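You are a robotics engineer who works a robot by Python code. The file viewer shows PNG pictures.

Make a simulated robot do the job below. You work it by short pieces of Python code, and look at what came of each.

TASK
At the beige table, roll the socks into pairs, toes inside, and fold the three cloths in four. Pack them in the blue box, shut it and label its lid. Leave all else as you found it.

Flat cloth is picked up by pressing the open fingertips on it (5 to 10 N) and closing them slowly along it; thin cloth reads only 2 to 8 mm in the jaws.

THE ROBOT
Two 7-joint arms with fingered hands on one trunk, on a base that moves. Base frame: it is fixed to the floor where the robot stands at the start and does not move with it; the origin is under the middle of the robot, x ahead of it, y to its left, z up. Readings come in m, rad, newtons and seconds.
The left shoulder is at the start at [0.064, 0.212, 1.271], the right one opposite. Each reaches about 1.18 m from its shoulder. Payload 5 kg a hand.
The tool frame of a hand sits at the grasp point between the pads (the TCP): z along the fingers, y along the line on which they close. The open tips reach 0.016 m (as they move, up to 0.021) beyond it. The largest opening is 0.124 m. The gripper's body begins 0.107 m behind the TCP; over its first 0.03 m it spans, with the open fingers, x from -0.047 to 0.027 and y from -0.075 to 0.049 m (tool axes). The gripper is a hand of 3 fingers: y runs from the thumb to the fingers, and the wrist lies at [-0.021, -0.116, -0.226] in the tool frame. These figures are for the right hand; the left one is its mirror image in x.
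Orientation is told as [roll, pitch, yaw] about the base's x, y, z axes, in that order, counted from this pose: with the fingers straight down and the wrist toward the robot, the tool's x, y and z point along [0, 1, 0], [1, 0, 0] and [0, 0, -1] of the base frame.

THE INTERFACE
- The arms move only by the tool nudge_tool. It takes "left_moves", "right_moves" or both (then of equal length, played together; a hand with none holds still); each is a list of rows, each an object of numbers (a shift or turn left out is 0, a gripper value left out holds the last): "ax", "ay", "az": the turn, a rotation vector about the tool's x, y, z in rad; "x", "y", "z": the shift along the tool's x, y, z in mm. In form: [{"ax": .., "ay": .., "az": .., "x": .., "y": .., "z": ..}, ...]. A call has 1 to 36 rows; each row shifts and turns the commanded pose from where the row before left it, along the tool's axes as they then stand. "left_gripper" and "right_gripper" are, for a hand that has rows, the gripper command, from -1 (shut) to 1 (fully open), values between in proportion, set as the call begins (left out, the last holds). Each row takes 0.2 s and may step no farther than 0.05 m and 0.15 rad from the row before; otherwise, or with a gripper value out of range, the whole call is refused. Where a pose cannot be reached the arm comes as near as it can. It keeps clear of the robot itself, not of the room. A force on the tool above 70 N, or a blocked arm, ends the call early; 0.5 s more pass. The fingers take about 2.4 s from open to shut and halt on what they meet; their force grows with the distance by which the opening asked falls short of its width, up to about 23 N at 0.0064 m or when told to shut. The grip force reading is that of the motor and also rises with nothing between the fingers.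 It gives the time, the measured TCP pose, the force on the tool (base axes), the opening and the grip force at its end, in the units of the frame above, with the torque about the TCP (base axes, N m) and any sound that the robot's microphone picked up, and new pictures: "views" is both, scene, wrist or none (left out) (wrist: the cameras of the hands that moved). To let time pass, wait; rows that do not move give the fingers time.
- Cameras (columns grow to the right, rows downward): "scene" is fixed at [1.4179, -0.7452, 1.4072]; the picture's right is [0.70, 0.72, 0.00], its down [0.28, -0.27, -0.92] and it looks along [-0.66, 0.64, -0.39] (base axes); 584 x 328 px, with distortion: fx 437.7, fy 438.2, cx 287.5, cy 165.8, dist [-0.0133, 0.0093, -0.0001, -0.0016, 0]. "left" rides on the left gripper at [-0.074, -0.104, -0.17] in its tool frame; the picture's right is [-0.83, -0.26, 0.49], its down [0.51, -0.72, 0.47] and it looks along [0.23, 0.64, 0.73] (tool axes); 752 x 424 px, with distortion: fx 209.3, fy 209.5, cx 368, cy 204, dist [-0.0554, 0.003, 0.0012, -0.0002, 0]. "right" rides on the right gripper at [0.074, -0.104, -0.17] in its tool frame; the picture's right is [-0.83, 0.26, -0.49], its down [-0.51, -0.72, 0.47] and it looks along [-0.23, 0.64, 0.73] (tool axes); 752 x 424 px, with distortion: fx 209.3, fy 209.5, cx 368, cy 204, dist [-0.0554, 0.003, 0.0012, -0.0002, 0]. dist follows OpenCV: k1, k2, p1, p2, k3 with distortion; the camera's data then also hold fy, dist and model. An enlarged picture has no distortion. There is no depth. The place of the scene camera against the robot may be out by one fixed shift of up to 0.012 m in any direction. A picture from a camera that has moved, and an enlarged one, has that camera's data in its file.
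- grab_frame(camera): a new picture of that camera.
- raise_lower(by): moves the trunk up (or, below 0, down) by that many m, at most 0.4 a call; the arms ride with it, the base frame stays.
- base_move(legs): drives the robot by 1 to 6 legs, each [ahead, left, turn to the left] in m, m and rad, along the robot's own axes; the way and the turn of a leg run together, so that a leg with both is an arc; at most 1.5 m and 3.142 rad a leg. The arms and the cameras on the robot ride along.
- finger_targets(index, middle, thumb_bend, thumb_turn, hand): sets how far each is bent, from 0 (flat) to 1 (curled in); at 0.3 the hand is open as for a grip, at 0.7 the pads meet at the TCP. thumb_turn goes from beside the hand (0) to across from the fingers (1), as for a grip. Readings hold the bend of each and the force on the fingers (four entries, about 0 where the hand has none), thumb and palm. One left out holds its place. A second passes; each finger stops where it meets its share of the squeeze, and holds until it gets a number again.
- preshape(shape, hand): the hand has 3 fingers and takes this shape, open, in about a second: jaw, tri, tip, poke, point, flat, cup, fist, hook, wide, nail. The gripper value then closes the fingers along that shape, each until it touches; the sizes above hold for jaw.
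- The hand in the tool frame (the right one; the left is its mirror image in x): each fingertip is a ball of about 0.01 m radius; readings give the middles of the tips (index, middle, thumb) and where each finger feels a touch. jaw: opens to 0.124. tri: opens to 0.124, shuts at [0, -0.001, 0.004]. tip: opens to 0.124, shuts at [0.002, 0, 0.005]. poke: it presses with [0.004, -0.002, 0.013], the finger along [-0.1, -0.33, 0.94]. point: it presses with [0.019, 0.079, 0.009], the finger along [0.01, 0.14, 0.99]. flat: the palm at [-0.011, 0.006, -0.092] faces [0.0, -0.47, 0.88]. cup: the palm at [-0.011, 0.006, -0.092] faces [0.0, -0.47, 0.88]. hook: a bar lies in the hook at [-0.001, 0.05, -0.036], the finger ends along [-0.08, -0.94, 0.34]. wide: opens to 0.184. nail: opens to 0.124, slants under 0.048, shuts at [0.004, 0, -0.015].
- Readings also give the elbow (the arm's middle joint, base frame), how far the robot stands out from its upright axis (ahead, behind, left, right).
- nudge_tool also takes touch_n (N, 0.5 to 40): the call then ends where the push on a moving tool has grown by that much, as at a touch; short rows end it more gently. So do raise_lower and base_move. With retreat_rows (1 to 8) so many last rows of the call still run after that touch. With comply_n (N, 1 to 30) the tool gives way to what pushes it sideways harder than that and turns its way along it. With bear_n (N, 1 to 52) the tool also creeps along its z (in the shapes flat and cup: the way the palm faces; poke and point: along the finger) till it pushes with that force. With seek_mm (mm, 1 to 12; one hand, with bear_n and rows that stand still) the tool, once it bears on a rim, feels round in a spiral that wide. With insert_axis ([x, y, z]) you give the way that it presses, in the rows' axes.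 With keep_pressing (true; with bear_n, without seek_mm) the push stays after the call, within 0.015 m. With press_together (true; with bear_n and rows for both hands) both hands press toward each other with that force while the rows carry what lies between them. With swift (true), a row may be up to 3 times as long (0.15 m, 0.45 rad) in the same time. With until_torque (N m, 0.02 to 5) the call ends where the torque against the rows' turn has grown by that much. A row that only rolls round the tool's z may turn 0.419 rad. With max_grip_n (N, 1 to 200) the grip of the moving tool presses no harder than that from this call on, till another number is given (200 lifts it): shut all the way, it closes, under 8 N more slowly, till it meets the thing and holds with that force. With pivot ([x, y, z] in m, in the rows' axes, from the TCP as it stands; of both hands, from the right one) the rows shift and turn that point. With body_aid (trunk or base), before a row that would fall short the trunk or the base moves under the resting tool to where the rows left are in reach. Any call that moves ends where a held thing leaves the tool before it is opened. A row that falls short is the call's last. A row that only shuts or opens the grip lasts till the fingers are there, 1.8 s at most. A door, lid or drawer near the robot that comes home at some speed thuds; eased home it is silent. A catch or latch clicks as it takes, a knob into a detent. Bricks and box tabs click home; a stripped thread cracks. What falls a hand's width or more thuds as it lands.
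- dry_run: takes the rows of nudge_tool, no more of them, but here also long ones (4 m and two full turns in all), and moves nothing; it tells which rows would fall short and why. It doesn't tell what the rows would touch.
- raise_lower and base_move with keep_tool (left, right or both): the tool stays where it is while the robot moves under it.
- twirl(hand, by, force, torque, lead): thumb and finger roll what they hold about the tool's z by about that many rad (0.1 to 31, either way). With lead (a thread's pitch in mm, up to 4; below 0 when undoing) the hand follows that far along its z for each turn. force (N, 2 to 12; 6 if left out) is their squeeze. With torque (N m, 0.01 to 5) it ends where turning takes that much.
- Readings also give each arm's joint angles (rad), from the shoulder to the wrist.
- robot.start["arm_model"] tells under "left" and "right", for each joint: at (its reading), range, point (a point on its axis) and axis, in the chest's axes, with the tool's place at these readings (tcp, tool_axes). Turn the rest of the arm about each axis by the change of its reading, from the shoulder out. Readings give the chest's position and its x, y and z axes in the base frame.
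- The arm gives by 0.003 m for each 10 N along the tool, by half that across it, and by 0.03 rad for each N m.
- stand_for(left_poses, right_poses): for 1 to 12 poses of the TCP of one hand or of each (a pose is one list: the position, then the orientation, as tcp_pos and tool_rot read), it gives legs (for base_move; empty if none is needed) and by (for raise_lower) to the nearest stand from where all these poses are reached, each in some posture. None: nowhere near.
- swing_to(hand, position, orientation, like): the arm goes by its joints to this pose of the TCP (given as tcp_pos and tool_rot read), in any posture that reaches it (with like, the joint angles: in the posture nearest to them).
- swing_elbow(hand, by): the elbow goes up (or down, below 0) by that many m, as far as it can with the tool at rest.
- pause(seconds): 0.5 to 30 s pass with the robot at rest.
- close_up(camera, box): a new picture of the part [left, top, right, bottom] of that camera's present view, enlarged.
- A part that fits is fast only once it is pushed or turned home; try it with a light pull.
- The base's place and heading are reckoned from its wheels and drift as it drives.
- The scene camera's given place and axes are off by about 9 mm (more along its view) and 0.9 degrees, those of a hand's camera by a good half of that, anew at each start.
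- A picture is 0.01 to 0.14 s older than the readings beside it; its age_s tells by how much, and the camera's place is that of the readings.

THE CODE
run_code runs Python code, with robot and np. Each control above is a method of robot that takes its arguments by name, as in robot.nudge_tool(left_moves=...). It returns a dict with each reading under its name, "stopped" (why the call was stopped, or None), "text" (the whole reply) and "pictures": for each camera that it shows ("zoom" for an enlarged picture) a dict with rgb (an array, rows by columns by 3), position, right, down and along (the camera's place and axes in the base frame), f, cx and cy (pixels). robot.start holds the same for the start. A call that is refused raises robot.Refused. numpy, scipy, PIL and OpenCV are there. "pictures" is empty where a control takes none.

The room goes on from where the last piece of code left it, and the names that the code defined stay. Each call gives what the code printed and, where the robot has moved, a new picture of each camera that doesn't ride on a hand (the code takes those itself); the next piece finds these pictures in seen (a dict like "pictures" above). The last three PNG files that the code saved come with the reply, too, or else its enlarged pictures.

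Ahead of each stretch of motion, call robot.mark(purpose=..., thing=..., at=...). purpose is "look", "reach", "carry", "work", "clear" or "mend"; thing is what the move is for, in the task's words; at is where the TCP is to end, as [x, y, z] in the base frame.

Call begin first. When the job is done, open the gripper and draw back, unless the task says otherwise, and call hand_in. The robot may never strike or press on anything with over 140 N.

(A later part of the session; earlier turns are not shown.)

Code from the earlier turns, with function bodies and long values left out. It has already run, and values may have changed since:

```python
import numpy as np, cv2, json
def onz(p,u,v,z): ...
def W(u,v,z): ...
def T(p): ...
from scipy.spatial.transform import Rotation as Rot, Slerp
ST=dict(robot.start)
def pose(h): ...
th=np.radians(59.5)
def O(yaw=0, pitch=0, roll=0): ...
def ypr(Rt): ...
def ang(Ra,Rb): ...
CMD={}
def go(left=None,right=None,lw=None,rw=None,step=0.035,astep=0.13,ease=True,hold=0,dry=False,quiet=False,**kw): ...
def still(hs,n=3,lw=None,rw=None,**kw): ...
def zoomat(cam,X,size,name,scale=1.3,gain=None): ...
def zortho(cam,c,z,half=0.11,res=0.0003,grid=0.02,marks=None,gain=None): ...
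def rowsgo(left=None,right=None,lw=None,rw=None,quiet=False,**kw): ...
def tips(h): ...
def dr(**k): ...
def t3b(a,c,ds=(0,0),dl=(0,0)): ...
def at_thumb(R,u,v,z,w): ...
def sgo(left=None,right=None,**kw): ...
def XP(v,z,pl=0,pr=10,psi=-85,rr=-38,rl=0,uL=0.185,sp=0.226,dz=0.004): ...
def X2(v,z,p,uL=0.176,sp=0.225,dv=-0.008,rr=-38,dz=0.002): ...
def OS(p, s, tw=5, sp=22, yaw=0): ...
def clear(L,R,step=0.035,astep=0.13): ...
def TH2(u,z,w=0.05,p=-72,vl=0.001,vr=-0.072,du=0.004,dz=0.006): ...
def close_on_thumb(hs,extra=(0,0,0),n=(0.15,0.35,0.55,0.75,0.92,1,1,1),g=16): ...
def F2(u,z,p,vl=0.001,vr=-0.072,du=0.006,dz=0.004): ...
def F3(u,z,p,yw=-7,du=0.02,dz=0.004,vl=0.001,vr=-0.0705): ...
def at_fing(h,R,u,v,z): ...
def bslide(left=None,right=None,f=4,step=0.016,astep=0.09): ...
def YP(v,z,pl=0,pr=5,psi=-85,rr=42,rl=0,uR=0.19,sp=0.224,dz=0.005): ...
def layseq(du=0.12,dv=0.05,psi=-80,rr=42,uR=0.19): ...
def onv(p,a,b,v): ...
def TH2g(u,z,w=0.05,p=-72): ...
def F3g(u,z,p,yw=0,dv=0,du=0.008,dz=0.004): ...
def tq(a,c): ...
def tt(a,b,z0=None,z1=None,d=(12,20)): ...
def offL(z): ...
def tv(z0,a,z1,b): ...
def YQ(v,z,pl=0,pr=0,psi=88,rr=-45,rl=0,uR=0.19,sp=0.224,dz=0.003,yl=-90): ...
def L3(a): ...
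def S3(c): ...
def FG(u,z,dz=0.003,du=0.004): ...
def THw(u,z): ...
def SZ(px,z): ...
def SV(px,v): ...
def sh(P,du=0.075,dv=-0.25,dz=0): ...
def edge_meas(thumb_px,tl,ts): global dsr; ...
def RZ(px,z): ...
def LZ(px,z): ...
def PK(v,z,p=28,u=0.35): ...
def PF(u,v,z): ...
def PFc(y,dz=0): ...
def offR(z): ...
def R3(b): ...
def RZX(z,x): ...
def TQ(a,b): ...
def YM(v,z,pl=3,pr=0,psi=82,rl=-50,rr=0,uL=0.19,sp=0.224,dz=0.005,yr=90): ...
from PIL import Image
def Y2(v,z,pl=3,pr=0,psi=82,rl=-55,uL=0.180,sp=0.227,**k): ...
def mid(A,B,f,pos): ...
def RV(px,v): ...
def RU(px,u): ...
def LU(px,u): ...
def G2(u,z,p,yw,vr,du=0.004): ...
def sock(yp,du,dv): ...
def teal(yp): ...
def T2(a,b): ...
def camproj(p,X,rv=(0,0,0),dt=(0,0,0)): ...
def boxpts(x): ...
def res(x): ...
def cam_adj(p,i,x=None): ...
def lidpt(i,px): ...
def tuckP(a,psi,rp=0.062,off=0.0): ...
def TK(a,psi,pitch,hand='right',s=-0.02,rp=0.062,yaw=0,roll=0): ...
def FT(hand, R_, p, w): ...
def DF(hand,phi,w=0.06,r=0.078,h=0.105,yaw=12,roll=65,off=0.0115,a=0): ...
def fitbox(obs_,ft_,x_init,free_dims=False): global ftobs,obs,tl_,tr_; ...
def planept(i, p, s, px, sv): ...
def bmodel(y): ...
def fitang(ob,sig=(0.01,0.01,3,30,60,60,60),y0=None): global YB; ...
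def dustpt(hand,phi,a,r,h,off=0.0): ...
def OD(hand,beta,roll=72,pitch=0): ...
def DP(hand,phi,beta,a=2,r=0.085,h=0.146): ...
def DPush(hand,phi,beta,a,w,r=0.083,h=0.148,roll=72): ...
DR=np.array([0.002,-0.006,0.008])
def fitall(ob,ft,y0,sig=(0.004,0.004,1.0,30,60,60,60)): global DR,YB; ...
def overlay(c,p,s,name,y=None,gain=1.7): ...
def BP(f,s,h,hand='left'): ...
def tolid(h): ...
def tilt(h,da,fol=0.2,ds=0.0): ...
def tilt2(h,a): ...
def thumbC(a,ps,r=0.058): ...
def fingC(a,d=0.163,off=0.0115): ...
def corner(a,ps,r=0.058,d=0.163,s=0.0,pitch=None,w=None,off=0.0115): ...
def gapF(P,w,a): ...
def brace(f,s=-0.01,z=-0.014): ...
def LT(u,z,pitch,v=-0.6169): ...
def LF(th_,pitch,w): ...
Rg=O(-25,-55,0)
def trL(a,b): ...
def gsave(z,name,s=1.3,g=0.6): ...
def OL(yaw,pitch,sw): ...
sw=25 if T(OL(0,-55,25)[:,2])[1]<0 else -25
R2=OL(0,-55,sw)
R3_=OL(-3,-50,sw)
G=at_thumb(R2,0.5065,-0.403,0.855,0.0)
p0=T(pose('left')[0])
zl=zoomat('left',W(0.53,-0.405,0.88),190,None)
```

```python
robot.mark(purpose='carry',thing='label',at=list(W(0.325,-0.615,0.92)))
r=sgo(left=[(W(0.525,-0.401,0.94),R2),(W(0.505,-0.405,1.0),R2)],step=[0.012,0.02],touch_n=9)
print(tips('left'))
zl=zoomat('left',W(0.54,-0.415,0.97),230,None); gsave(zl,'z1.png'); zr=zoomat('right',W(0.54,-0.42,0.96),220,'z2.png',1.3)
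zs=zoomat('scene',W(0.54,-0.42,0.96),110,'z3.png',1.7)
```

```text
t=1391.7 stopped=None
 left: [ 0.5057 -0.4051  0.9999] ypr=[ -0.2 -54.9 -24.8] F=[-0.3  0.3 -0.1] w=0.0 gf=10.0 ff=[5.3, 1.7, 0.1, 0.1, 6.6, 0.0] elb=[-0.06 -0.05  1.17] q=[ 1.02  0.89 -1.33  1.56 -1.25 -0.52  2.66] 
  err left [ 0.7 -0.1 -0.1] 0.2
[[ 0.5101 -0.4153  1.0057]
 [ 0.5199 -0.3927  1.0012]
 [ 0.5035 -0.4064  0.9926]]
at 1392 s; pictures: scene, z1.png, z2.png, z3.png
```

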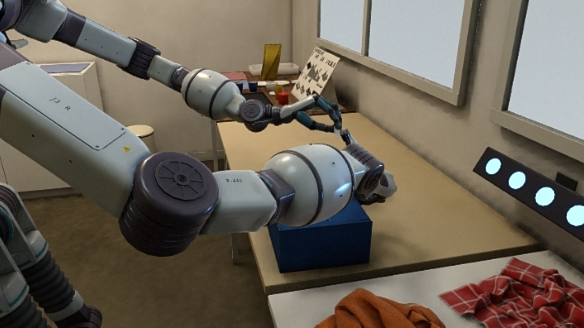

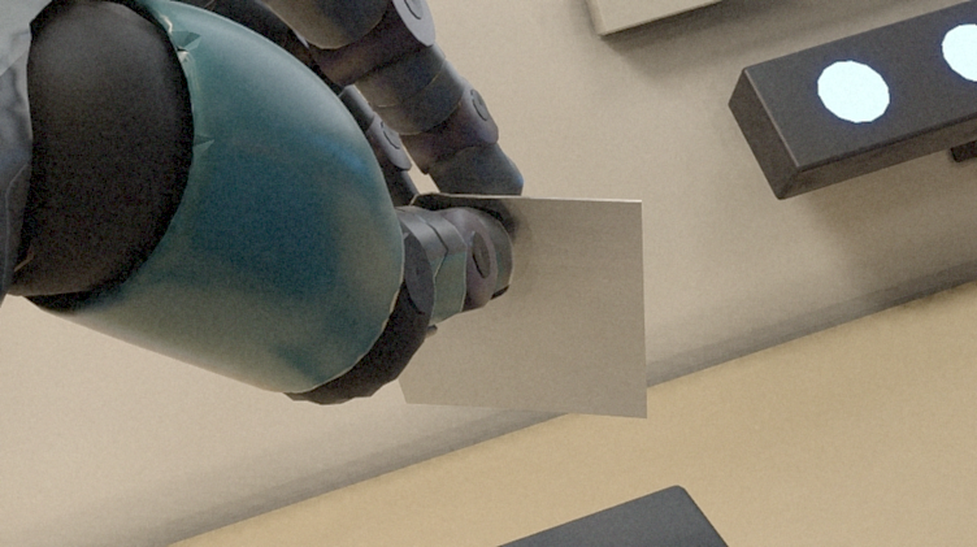

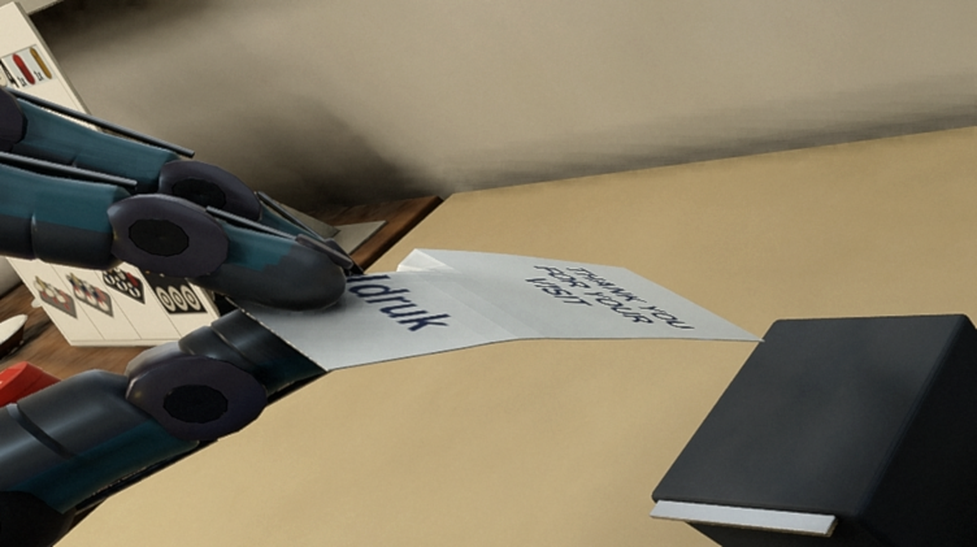

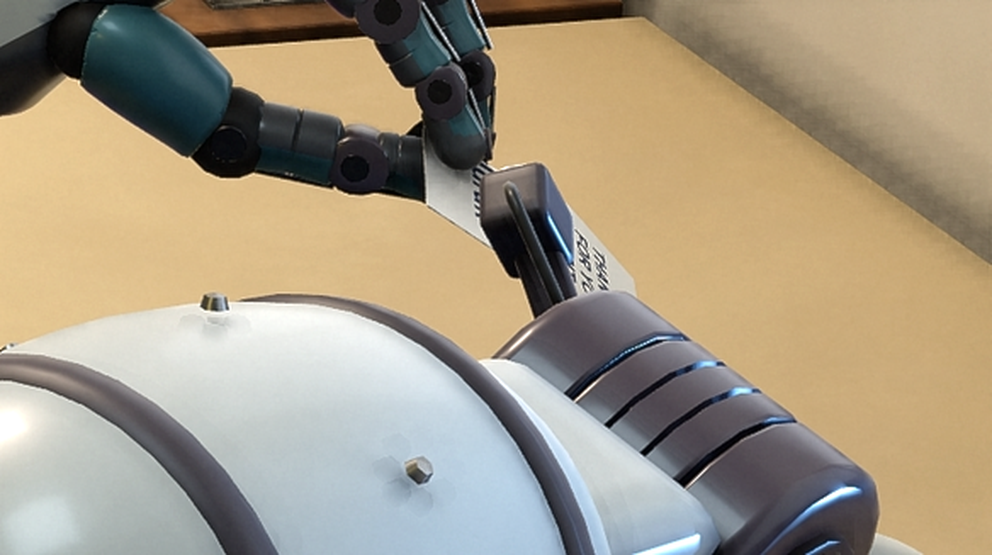

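```python
nr,e1=trL((641,202),(328,371)); fr,e2=trL((647,417),(762,341)); fl,e3=trL((406,403),(625,268))
print(nr,e1,fr,e2,fl,e3)
a=(fr-nr); b=(fl-fr); print(np.linalg.norm(a),np.linalg.norm(b),a@b/np.linalg.norm(a)/np.linalg.norm(b))
a/=np.linalg.norm(a); b/=np.linalg.norm(b); n=np.cross(a,b); n/=np.linalg.norm(n); b=np.cross(n,a)
print('long',a,'cross',b,'normal',n)
pL,RL=pose('left')
Wv=lambda d:W(*d)-W(0,0,0)
LT={k:RL.T@(W(*x)-pL) for k,x in dict(nr=nr,fr=fr,fl=fl,nl=nr+(fl-fr)).items()}
print(LT)
Mt=RL.T@np.stack([Wv(a),Wv(b),Wv(n)],1)   # label axes in the tool frame
print(Mt.round(2))
def Rlab(yaw,tilt,roll=0):
    M=Rot.from_euler('xyz',[np.radians(roll),np.radians(tilt),np.radians(yaw)+th]).as_matrix()
    return M@Mt.T
for tilt in (20,30,40,50):
    R_=Rlab(-3,tilt); print(tilt,ypr(R_),'z',T(R_[:,2]).round(2),'wrist',T(R_@[0.021,-0.116,-0.226]).round(3),'cam',T(R_@[-0.074,-0.104,-0.17]).round(3),'knuckle',T(R_@[0,-0.06,-0.07]).round(3),'fr',T(R_@LT['fr']).round(3))
```

```text
[ 0.4857 -0.4465  0.9946] [0.0003, 0.0003] [ 0.5667 -0.4492  0.9178] [0.0015, 0.0015] [ 0.5895 -0.3769  0.9366] [0.0024, 0.0024]
0.11165361615281437 0.07810614572490439 0.02382226392529904
long [ 0.7255 -0.0242 -0.6878] cross [0.2747 0.9265 0.2572] normal [ 0.6311 -0.3755  0.6788]
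{'nr': array([-0.0432, -0.0157,  0.0054]), 'fr': array([ 0.001 , -0.032 ,  0.1067]), 'fl': array([ 0.0699, -0.0036,  0.0833]), 'nl': array([ 0.0257,  0.0126, -0.018 ])}
[[ 0.4   0.87 -0.29]
 [-0.15  0.37  0.92]
 [ 0.91 -0.32  0.27]]
20 [ 61.1 -66.  -82.3] z [ 0.93 -0.37 -0.05] wrist [-0.226  0.06  -0.102] cam [-0.202 -0.038 -0.056] knuckle [-0.077  0.005 -0.051] fr [ 0.093 -0.05  -0.035]
30 [ 44.7 -60.3 -63.9] z [ 0.9  -0.37 -0.22] wrist [-0.24   0.061 -0.061] cam [-0.208 -0.037 -0.02 ] knuckle [-0.084  0.005 -0.037] fr [ 0.085 -0.05  -0.051]
40 [ 34.4 -52.9 -51.6] z [ 0.85 -0.37 -0.37] wrist [-0.247  0.062 -0.018] cam [-0.209 -0.037  0.016] knuckle [-0.089  0.005 -0.022] fr [ 0.075 -0.049 -0.066]
50 [ 28.  -44.6 -43.1] z [ 0.77 -0.36 -0.52] wrist [-0.246  0.062  0.026] cam [-0.203 -0.037  0.051] knuckle [-0.092  0.005 -0.006] fr [ 0.062 -0.049 -0.078]
at 1392 s; pictures: none, as the robot has not moved
```

```python
FC=(LT['fr']+LT['fl'])/2
def at_far(R_,u,v,z): return (W(u,v,z)-R_@FC,R_)
Ra=Rlab(-3,45); print(ypr(Ra),np.degrees(ang(R2,Ra)))
H1=at_far(Ra,0.424,-0.6205,0.917); print(T(H1[0]))
H2=(W(*(T(H1[0])+np.array([-0.02,0,-0.06]))),Ra)
cur=pose('left')
Lp=[mid(cur,H1,0.2,(0.475,-0.435,1.005)),mid(cur,H1,0.6,(0.41,-0.52,1.005)),H1]
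Rr_=O(55,-10,5)
curR=pose('right')
RS=(W(0.425,-0.72,0.95),Rr_)
Rpth=[mid(curR,RS,0.03,(0.503,-0.635,0.895)),mid(curR,RS,0.4,(0.50,-0.685,0.955)),RS]
CMD.clear()
print(dr(left=Lp+[H2])); print(dr(right=Rpth+[(W(0.405,-0.615,0.905),Rr_),(W(0.31,-0.615,0.90),Rr_)]))
print(clear(Lp+[H2,H2],Rpth+[RS,(W(0.405,-0.615,0.905),Rr_)]))
```

```text
[ 30.8 -48.8 -47. ] 19.964930548289985
[ 0.3522 -0.6106  0.9901]
11 rows: every row is in reach
17 rows: every row is in reach
[np.float64(0.244), np.float64(0.227), np.float64(0.214), np.float64(0.204), np.float64(0.196), np.float64(0.188), np.float64(0.178), np.float64(0.168), np.float64(0.158), np.float64(0.148), np.float64(0.132), np.float64(0.137), np.float64(0.145), np.float64(0.119), np.float64(0.096), np.float64(0.08), np.float64(0.073)]
at 1392 s; pictures: scene
```

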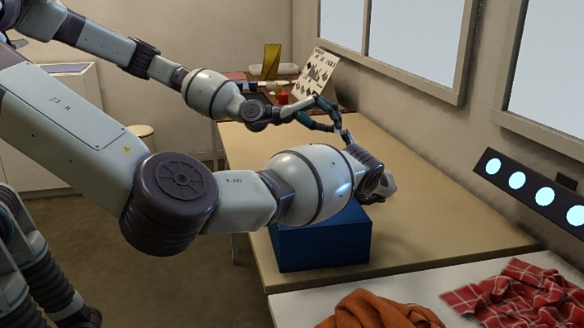

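```python
robot.mark(purpose='carry',thing='label',at=list(H2[0]))
r=sgo(left=Lp,right=Rpth,step=0.022,astep=0.11)
print(tips('left'),tips('right'))
zl=zoomat('left',W(0.39,-0.62,0.93),260,None); gsave(zl,'z1.png'); zr=zoomat('right',W(0.38,-0.62,0.92),330,'z2.png',1.3)
zs=zoomat('scene',W(0.37,-0.62,0.92),180,'z3.png',1.7)
```

```text
t=1395.1 stopped=None
 left: [ 0.3532 -0.6109  0.9904] ypr=[ 30.8 -48.8 -46.9] F=[ 0.3  0.1 -0.1] w=0.0 gf=10.1 ff=[6.3, 1.3, 0.1, 0.0, 6.9, 0.1] elb=[-0.06 -0.14  1.06] q=[ 0.83  0.63 -1.37  1.91 -0.92 -1.18  2.22]
 right: [ 0.4253 -0.7201  0.9501] ypr=[ 55.1 -10.2   5. ] F=[0.9 3.1 1.6] w=0.0 gf=8.4 ff=[0.0, 0.0, 0.0, 0.0, 0.0, 0.0] elb=[-0.   -1.11  1.16] q=[ 1.09  0.7  -1.07  1.47  1.52 -0.84 -0.46] 
  err left [ 1.  -0.3  0.3] 0.1
  err right [ 0.3 -0.1  0.1] 0.2
[[ 0.3599 -0.6179  0.9982]
 [ 0.3641 -0.5957  0.9877]
 [ 0.3513 -0.6144  0.9839]] [[ 0.422  -0.7103  0.947 ]
 [ 0.4407 -0.7262  0.9448]
 [ 0.4224 -0.7258  0.947 ]]
at 1395 s; pictures: scene, z1.png, z2.png, z3.png
```

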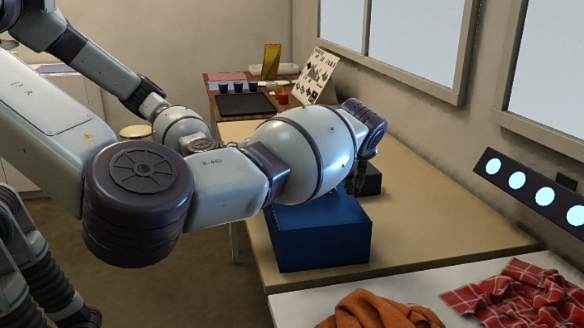

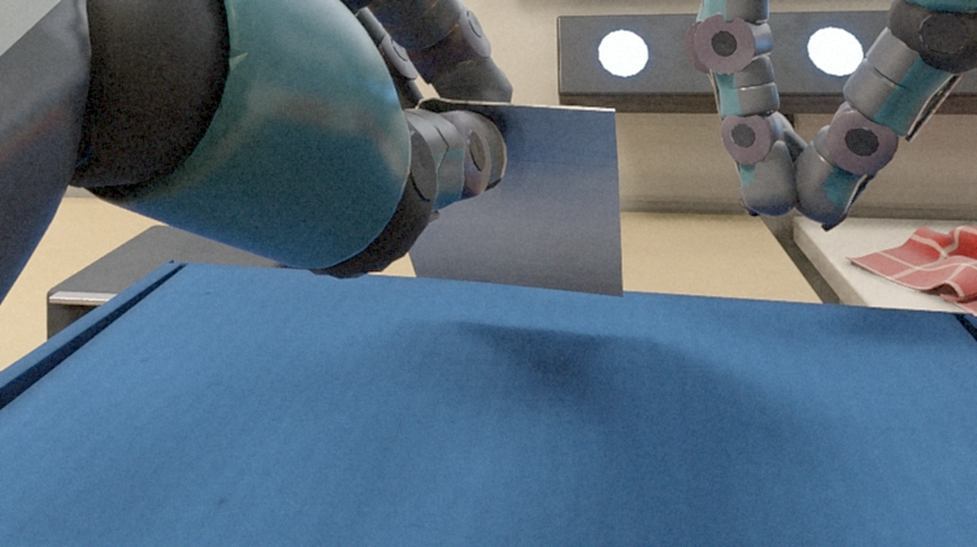

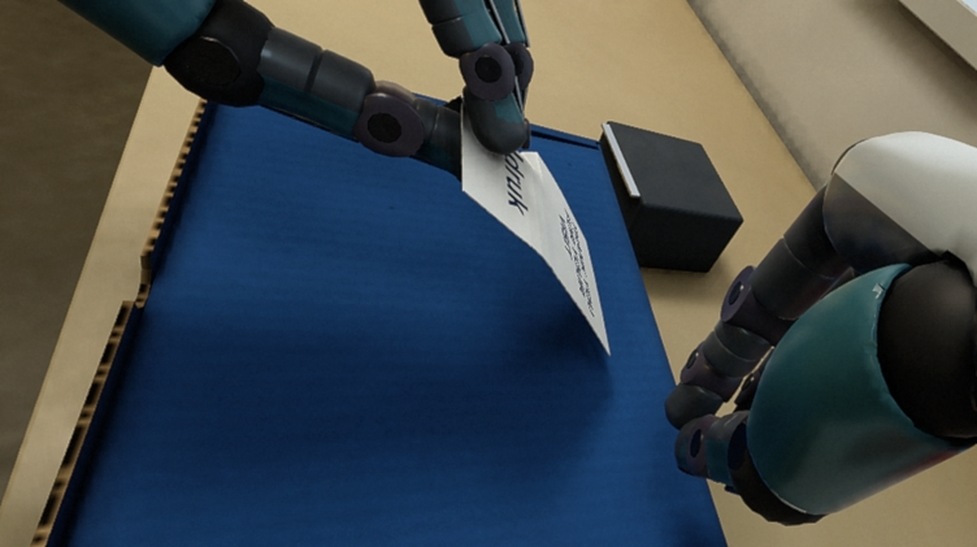

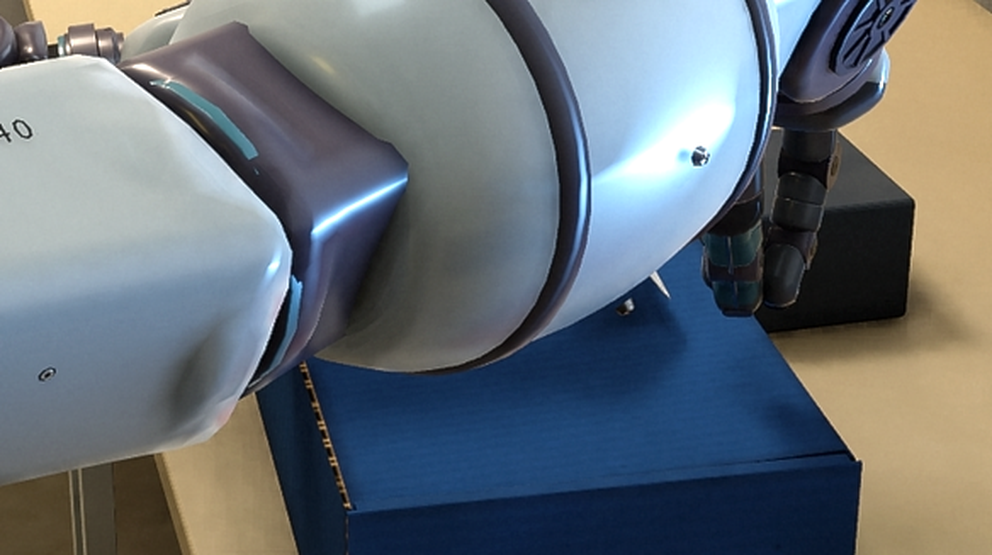

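```python
print('fr',trL((622,296),(609,355)),'fl',trL((417,279),(588,240)),'nr',trL((615,110),(463,190)))
print('boxBL',trL((172,262),(598,142)))
RZL=lambda px,z:(T(onz(zr,R3(px)[0]/1.3,R3(px)[1]/1.3,z-DR[2]))+DR).round(4)
for px in [(598,142),(640,275),(726,545),(200,100),(140,262),(125,303),(33,540)]: print(px,RZL(px,0.897))
print(T(pose('left')[0]+pose('left')[1]@FC))
```

```text
fr (array([ 0.4232, -0.6607,  0.9154]), [0.0027, 0.0027]) fl (array([ 0.4329, -0.5819,  0.9149]), [0.0028, 0.0028]) nr (array([ 0.3432, -0.6554,  0.9955]), [0.0004, 0.0004])
boxBL (array([ 0.481 , -0.4509,  0.8984]), [0.0058, 0.0058])
(598, 142) [ 0.4784 -0.4595  0.897 ]
(640, 275) [ 0.4696 -0.5929  0.897 ]
(726, 545) [ 0.4593 -0.7547  0.897 ]
(200, 100) [ 0.2595 -0.4947  0.897 ]
(140, 262) [ 0.2527 -0.603   0.897 ]
(125, 303) [ 0.2515 -0.623   0.897 ]
(33, 540) [ 0.2454 -0.7066  0.897 ]
[ 0.4249 -0.6206  0.9172]
at 1395 s; pictures: none, as the robot has not moved
```

```python
pL,RL=pose('left')
FC2=RL.T@(W(0.428,-0.621,0.915)-pL)
Rb=Rot.from_euler('z',np.radians(3.3)).as_matrix()@RL
p1=T(W(0.421,-0.6205,0.899)-Rb@FC2); print(p1)
d0=0.421-p1[0]
pts=[p1,p1+np.array([-0.009,0.0004,-0.013]),p1+np.array([-0.016,0.0008,-0.027]),p1+np.array([-0.0215,0.001,-0.047])]
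CMD.clear()
robot.mark(purpose='carry',thing='label',at=list(W(*pts[-1])))
r=sgo(left=[(W(*p),Rb) for p in pts],step=0.006,touch_n=5)
print(tips('left'))
zl=zoomat('left',W(0.37,-0.62,0.905),240,None); gsave(zl,'z1.png'); zr=zoomat('right',W(0.37,-0.62,0.905),260,'z2.png',1.3)
```

```text
[ 0.3457 -0.6147  0.9744]
t=1398.5 stopped=None
 left: [ 0.3234 -0.6145  0.9282] ypr=[ 34.2 -48.8 -47.1] F=[ 0.4 -0.2  3.1] w=0.0 gf=12.3 ff=[6.0, 3.2, 0.0, 0.0, 6.4, 0.0] elb=[-0.08 -0.16  1.03] q=[ 0.74  0.58 -1.41  1.84 -1.03 -1.26  2.28] 
  err left [-0.8 -0.8  0.8] 0.2
[[ 0.3305 -0.6212  0.9361]
 [ 0.3345 -0.5981  0.9257]
 [ 0.3217 -0.6182  0.9217]]
at 1399 s; pictures: scene, z1.png, z2.png
```

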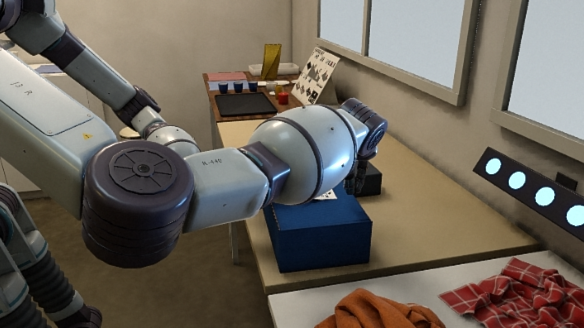

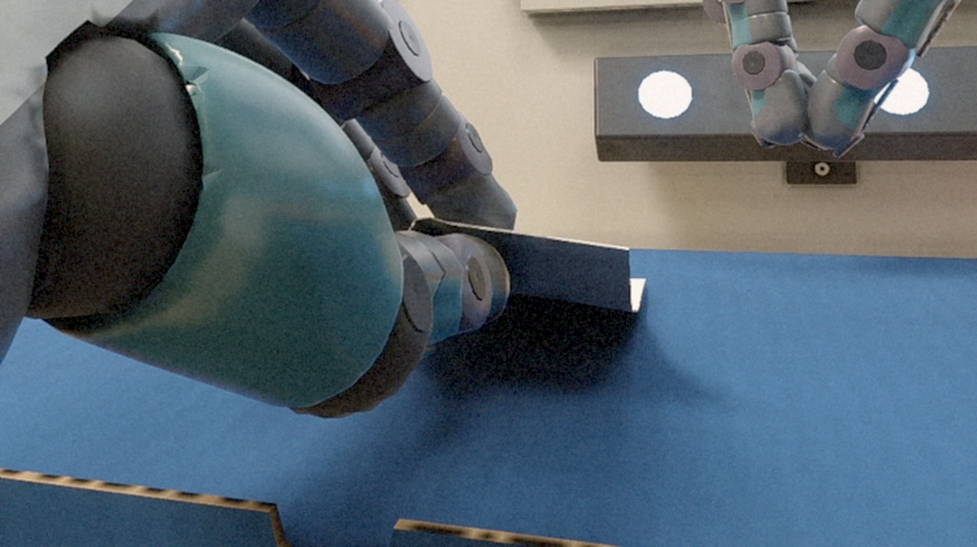

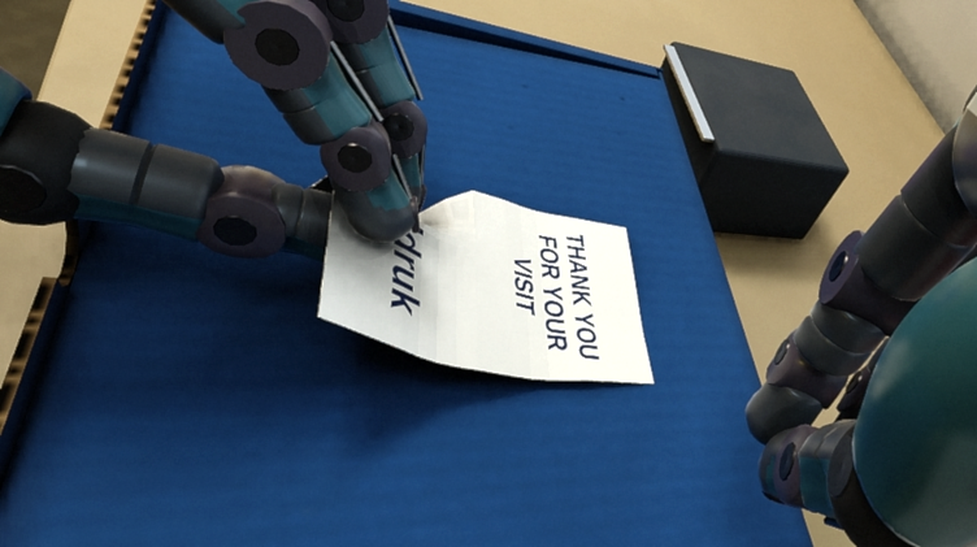

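```python
for px in [(654,383),(626,227),(540,380),(664,75),(800,505)]: print(px,RZL(px,0.896))
Rr2=O(58,-4,0)
tgt=np.array([0.401,-0.621,0.0])-DR*[1,1,0]
robot.mark(purpose='work',thing='label',at=list(W(tgt[0],tgt[1],0.902)))
Rp_=[(W(0.408,-0.655,0.938),O(57,-7,2)),(W(tgt[0],tgt[1],0.915),Rr2)]
print(clear([pose('left')]*2,Rp_))
r=sgo(right=Rp_,step=0.022)
r=go(right=[(W(tgt[0],tgt[1],0.892),Rr2)],step=0.003,ease=False,touch_n=4)
print(tips('right'),T(ST['left_contact_force']))
zl=zoomat('left',W(0.37,-0.62,0.905),240,None); gsave(zl,'z1.png'); zr=zoomat('right',W(0.37,-0.62,0.905),300,'z2.png',1.3)
```

```text
(654, 383) [ 0.4199 -0.6667  0.896 ]
(626, 227) [ 0.4283 -0.5861  0.896 ]
(540, 380) [ 0.3786 -0.6628  0.896 ]
(664, 75) [ 0.4809 -0.4627  0.896 ]
(800, 505) [ 0.4628 -0.7226  0.896 ]
[np.float64(0.136), np.float64(0.112), np.float64(0.092), np.float64(0.08), np.float64(0.077)]
t=1400.4 stopped=None
 right: [ 0.3991 -0.6153  0.9146] ypr=[58.  -4.  -0.1] F=[0.7 3.2 1.7] w=0.0 gf=8.0 ff=[0.0, 0.1, 0.0, 0.1, 0.0, 0.0] elb=[ 0.03 -1.05  1.15] q=[ 1.13  0.56 -1.2   1.52  1.22 -0.86 -0.21] 
  err right [ 0.1 -0.3 -0.4] 0.1
t=1401.9 stopped=stopped in row 5 (right hand): the force on the tool changed by as much as was asked; the commanded pose now lies on the row's line, as far along as the tool got
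 right: [ 0.3987 -0.6153  0.9077] ypr=[58.  -3.9 -0.1] F=[-0.1  0.1  1.1] w=0.0 gf=8.0 ff=[0.0, 0.1, 0.1, 0.0, 0.1, 0.0] elb=[ 0.03 -1.05  1.15] q=[ 1.12  0.56 -1.2   1.52  1.21 -0.86 -0.22] 
  err right [-0.3 -0.3 15.7] 0.2
[[ 0.395  -0.6062  0.9033]
 [ 0.4144 -0.6215  0.9034]
 [ 0.3961 -0.6215  0.9054]] [ 0.6846 -0.177   1.2   ]
at 1402 s; pictures: scene, z1.png, z2.png
```

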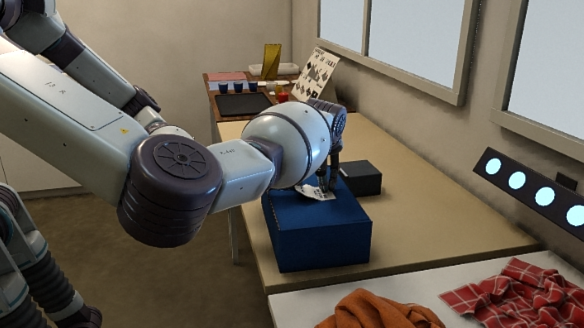

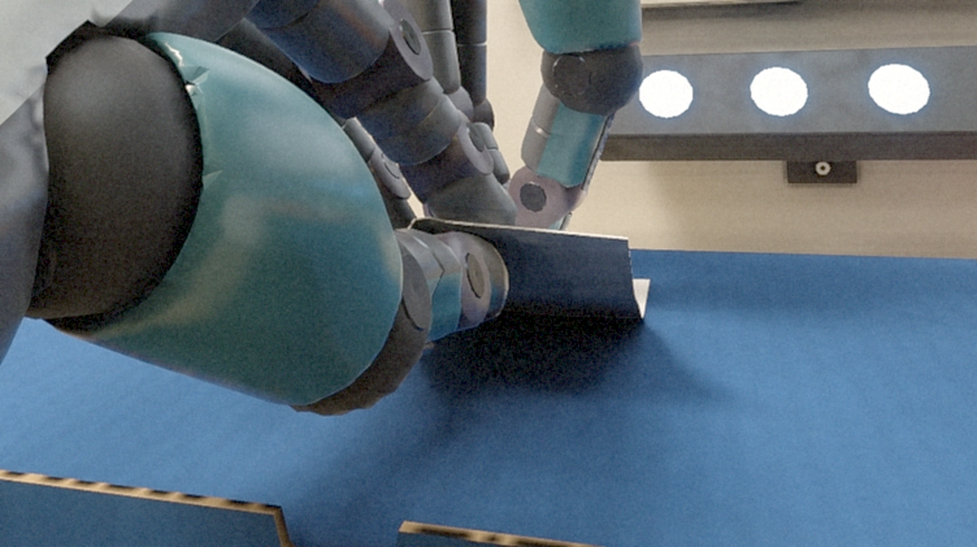

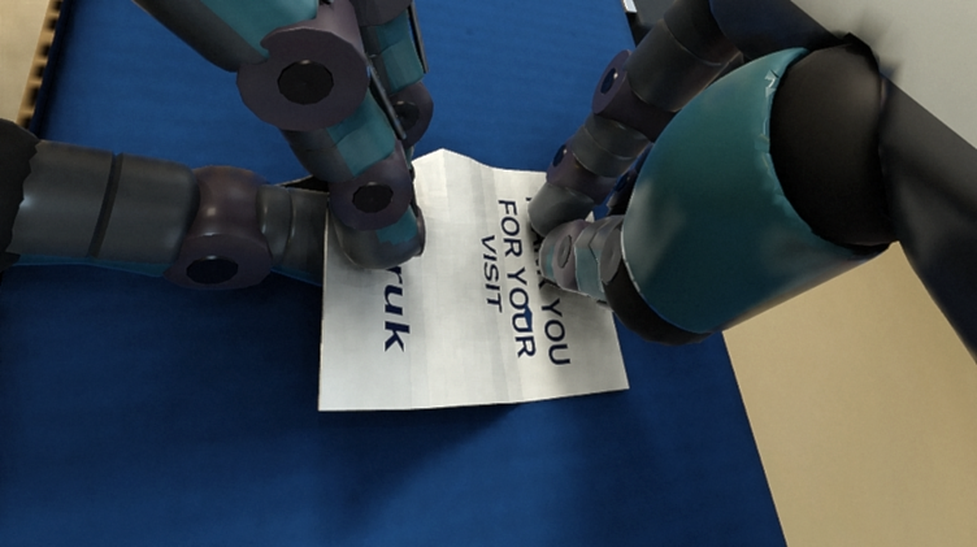

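```python
r=still(['right'],n=5,bear_n=3.5)
print(tips('right'))
robot.mark(purpose='clear',thing='label',at=list(W(0.275,-0.612,0.94)))
pL,RL=pose('left'); th0=tips('left')[2]
w=0.03
r=rowsgo(left=[at_thumb(RL,th0[0]-0.001,th0[1],0.920,0.012),at_thumb(RL,th0[0]-0.003,th0[1],0.918,0.024),at_thumb(RL,th0[0]-0.006,th0[1],0.917,w),at_thumb(RL,th0[0]-0.012,th0[1],0.917,w),at_thumb(RL,th0[0]-0.020,th0[1],0.917,w),at_thumb(RL,th0[0]-0.030,th0[1],0.918,w),at_thumb(RL,th0[0]-0.040,th0[1],0.92,w),at_thumb(RL,th0[0]-0.045,th0[1],0.922,w)],lw=w)
print(tips('left'),T(ST['right_contact_force']))
zl=zoomat('left',W(0.35,-0.62,0.905),240,None); gsave(zl,'z1.png'); zr=zoomat('right',W(0.35,-0.62,0.905),300,'z2.png',1.3)
zs=zoomat('scene',W(0.37,-0.62,0.90),100,'z3.png',1.7)
```

```text
t=1403.3 stopped=None
 right: [ 0.399  -0.6149  0.907 ] ypr=[58.  -4.  -0.1] F=[-0.8 -0.1  4.3] w=0.0 gf=7.5 ff=[0.1, 0.0, 0.1, 0.1, 0.1, 0.0] elb=[ 0.03 -1.05  1.15] q=[ 1.12  0.56 -1.2   1.51  1.21 -0.86 -0.22] 
[[ 0.3954 -0.6058  0.9026]
 [ 0.4147 -0.621   0.9027]
 [ 0.3964 -0.6211  0.9047]]
t=1405.4 stopped=None
 left: [ 0.2881 -0.6065  0.9421] ypr=[ 34.1 -48.7 -47. ] F=[ 0.1 -0.   0.1] w=0.0318 gf=0.0 ff=[0.1, 0.0, 0.1, 0.0, 0.0, 0.0] elb=[-0.09 -0.15  1.03] q=[ 0.71  0.63 -1.41  1.94 -1.04 -1.3   2.24] 
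[[ 0.3051 -0.6062  0.9618]
 [ 0.3068 -0.5848  0.9517]
 [ 0.2767 -0.6169  0.9214]] [-0.2892  0.2939  4.1   ]
at 1405 s; pictures: scene, z1.png, z2.png, z3.png
```

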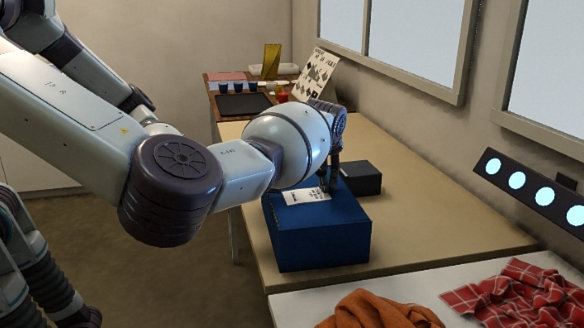

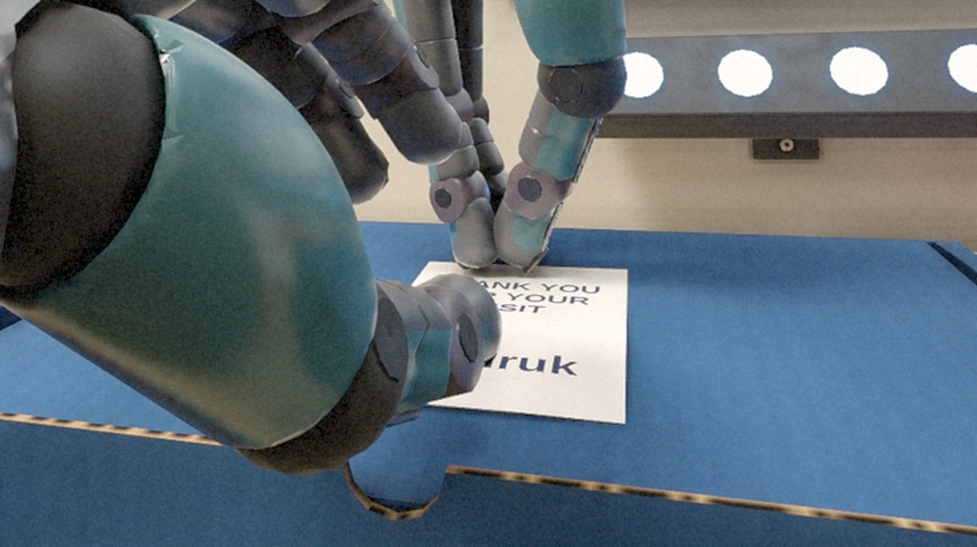

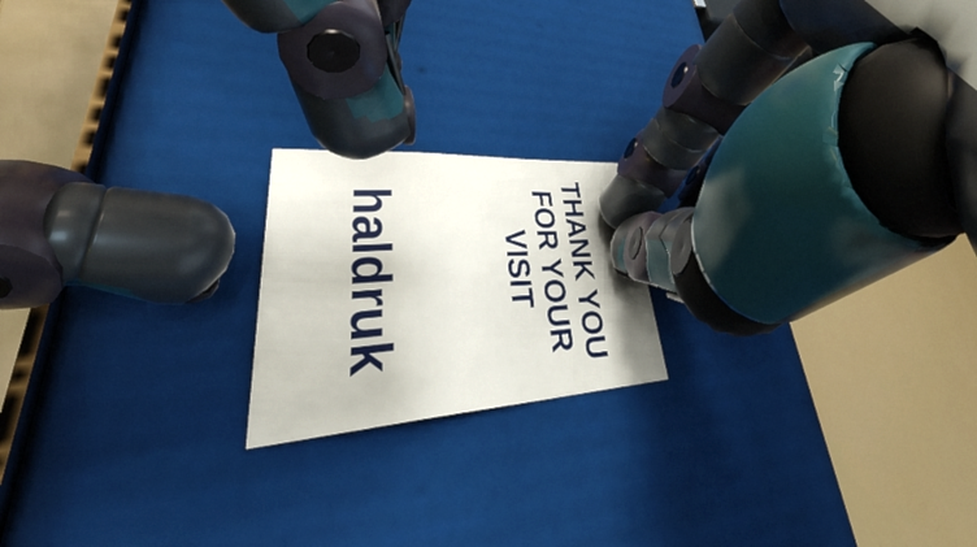

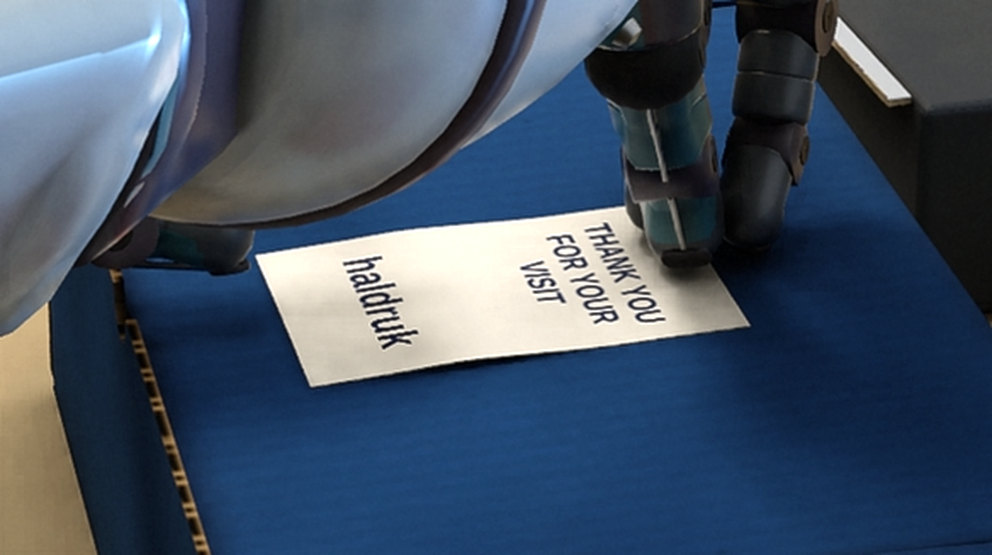

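```python
print([RZL(px,0.896) for px in [(667,379),(247,449),(272,149)]])
zs=zoomat('scene',W(0.35,-0.64,0.897),70,'z3.png',1.9,1.3)
z_=zoomat('left',W(0.35,-0.65,0.897),125,None); gsave(z_,'z1.png',1.4,0.8)
im=zortho('right',(0.35,-0.615),0.896-DR[2],half=0.09,res=0.00025); Image.fromarray(im).save('z2.png')
print(ST['right_finger forces'],[ (k,ST[k]) for k in ST if k.startswith('right') and ('touch' in k or 'torque' in k)])
```

```text
[array([ 0.4066, -0.6663,  0.896 ]), array([ 0.2913, -0.6602,  0.896 ]), array([ 0.2947, -0.5853,  0.896 ])]
[0.0, 0.1, 0.1, 0.1, 0.0, 0.0] [('right_ft_torque', [-0.1, 0.01, 0.02]), ('right_touch', [None, None, [-0.0018, -0.0326, -0.025]])]
at 1405 s; pictures: z3.png, z1.png, z2.png
```

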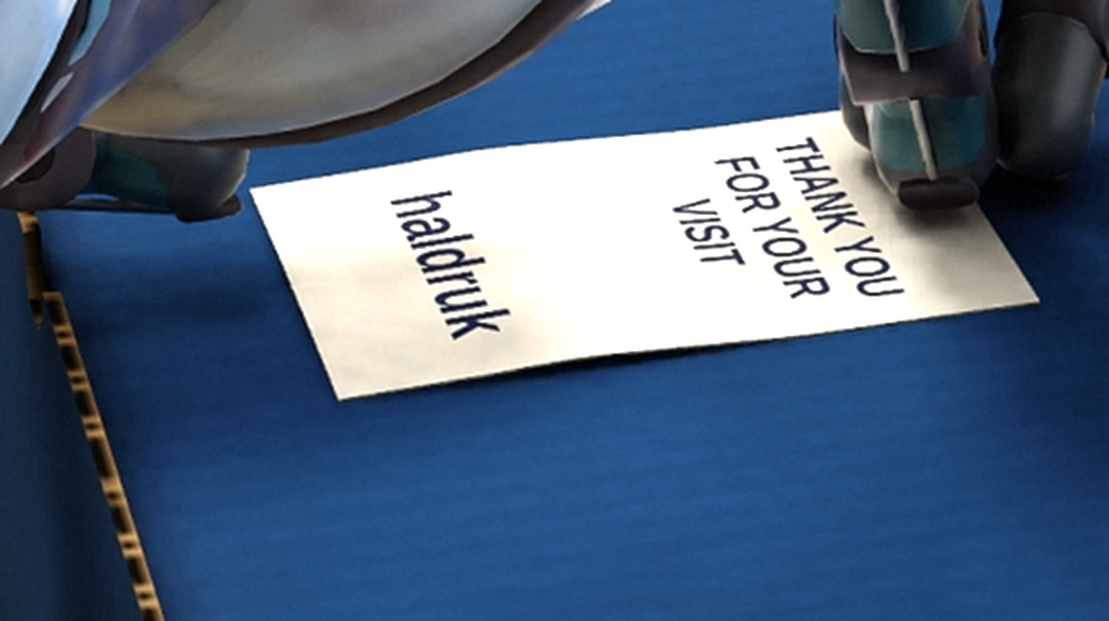

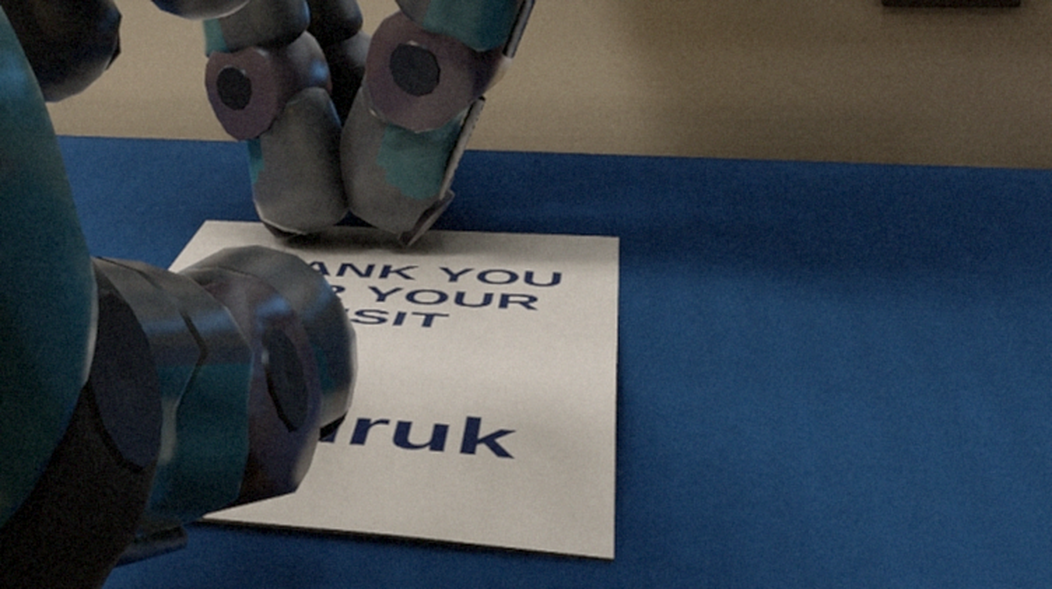

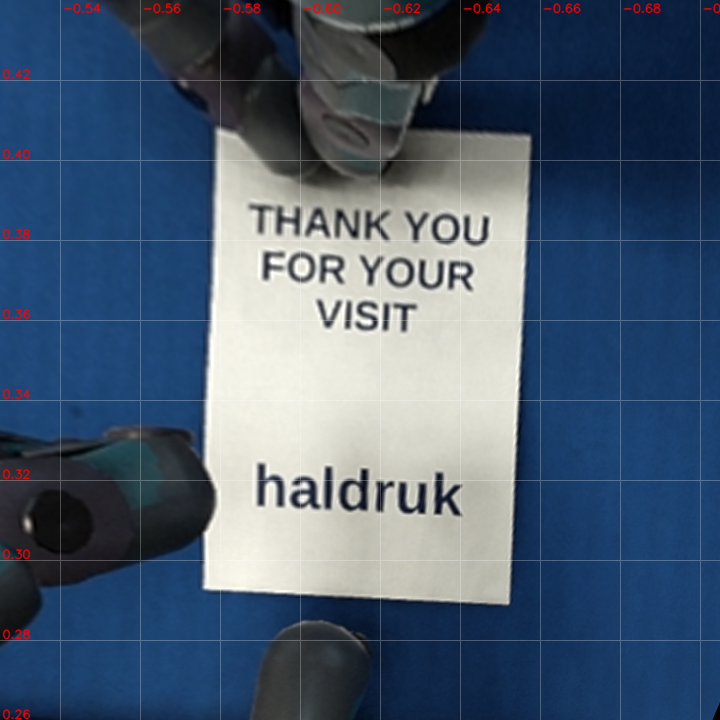

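```python
pL,RL=pose('left'); CMD.clear()
robot.mark(purpose='clear',thing='label',at=list(W(0.215,-0.48,0.96)))
r=sgo(left=[(W(0.255,-0.575,0.955),RL),(W(0.215,-0.48,0.96),RL)],step=0.03)
pR,RR=pose('right'); t0=T(pR); print(t0,T(ST['right_contact_force']))
robot.mark(purpose='work',thing='label',at=list(W(0.355,-0.614,t0[2]-0.002)))
CMD.clear()
r=go(right=[(W(0.355,-0.6135,t0[2]-0.0015),RR)],step=0.005,ease=False,bear_n=5,hold=1)
print(tips('right'),ST['right_touch'])
zs=zoomat('scene',W(0.35,-0.64,0.897),70,'z3.png',1.9,1.1)
z_=zoomat('left',W(0.35,-0.62,0.897),125,None); gsave(z_,'z1.png',1.4,0.8)
im=zortho('right',(0.35,-0.615),0.896-DR[2],half=0.09,res=0.00025); Image.fromarray(im).save('z2.png')
```

```text
t=1407.4 stopped=None
 left: [ 0.2146 -0.4804  0.9602] ypr=[ 34.1 -48.8 -47. ] F=[0.  0.  0.1] w=0.0318 gf=0.0 ff=[0.1, 0.0, 0.1, 0.1, 0.1, 0.0] elb=[-0.17 -0.03  1.1 ] q=[ 0.63  0.94 -1.43  2.15 -1.12 -1.31  2.36] 
  err left [-0.4 -0.4  0.2] 0.1
[ 0.3995 -0.6148  0.9069] [ 0.72   -0.0401  4.8   ]
t=1409.7 stopped=None
 right: [ 0.3557 -0.6133  0.9048] ypr=[58.1 -4.1 -0.2] F=[1.4 0.6 3.8] w=0.0 gf=7.6 ff=[0.1, 0.1, 0.1, 0.0, 0.0, 0.0] elb=[ 0.01 -1.07  1.14] q=[ 1.08  0.61 -1.2   1.64  1.13 -0.86 -0.12] 
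  err right [ 0.7  0.2 -0.6] 0.2
[[ 0.3521 -0.6042  0.9004]
 [ 0.3715 -0.6195  0.9006]
 [ 0.3531 -0.6186  0.9025]] [None, None, [-0.0018, -0.0326, -0.025]]
at 1410 s; pictures: scene, z3.png, z1.png, z2.png
```

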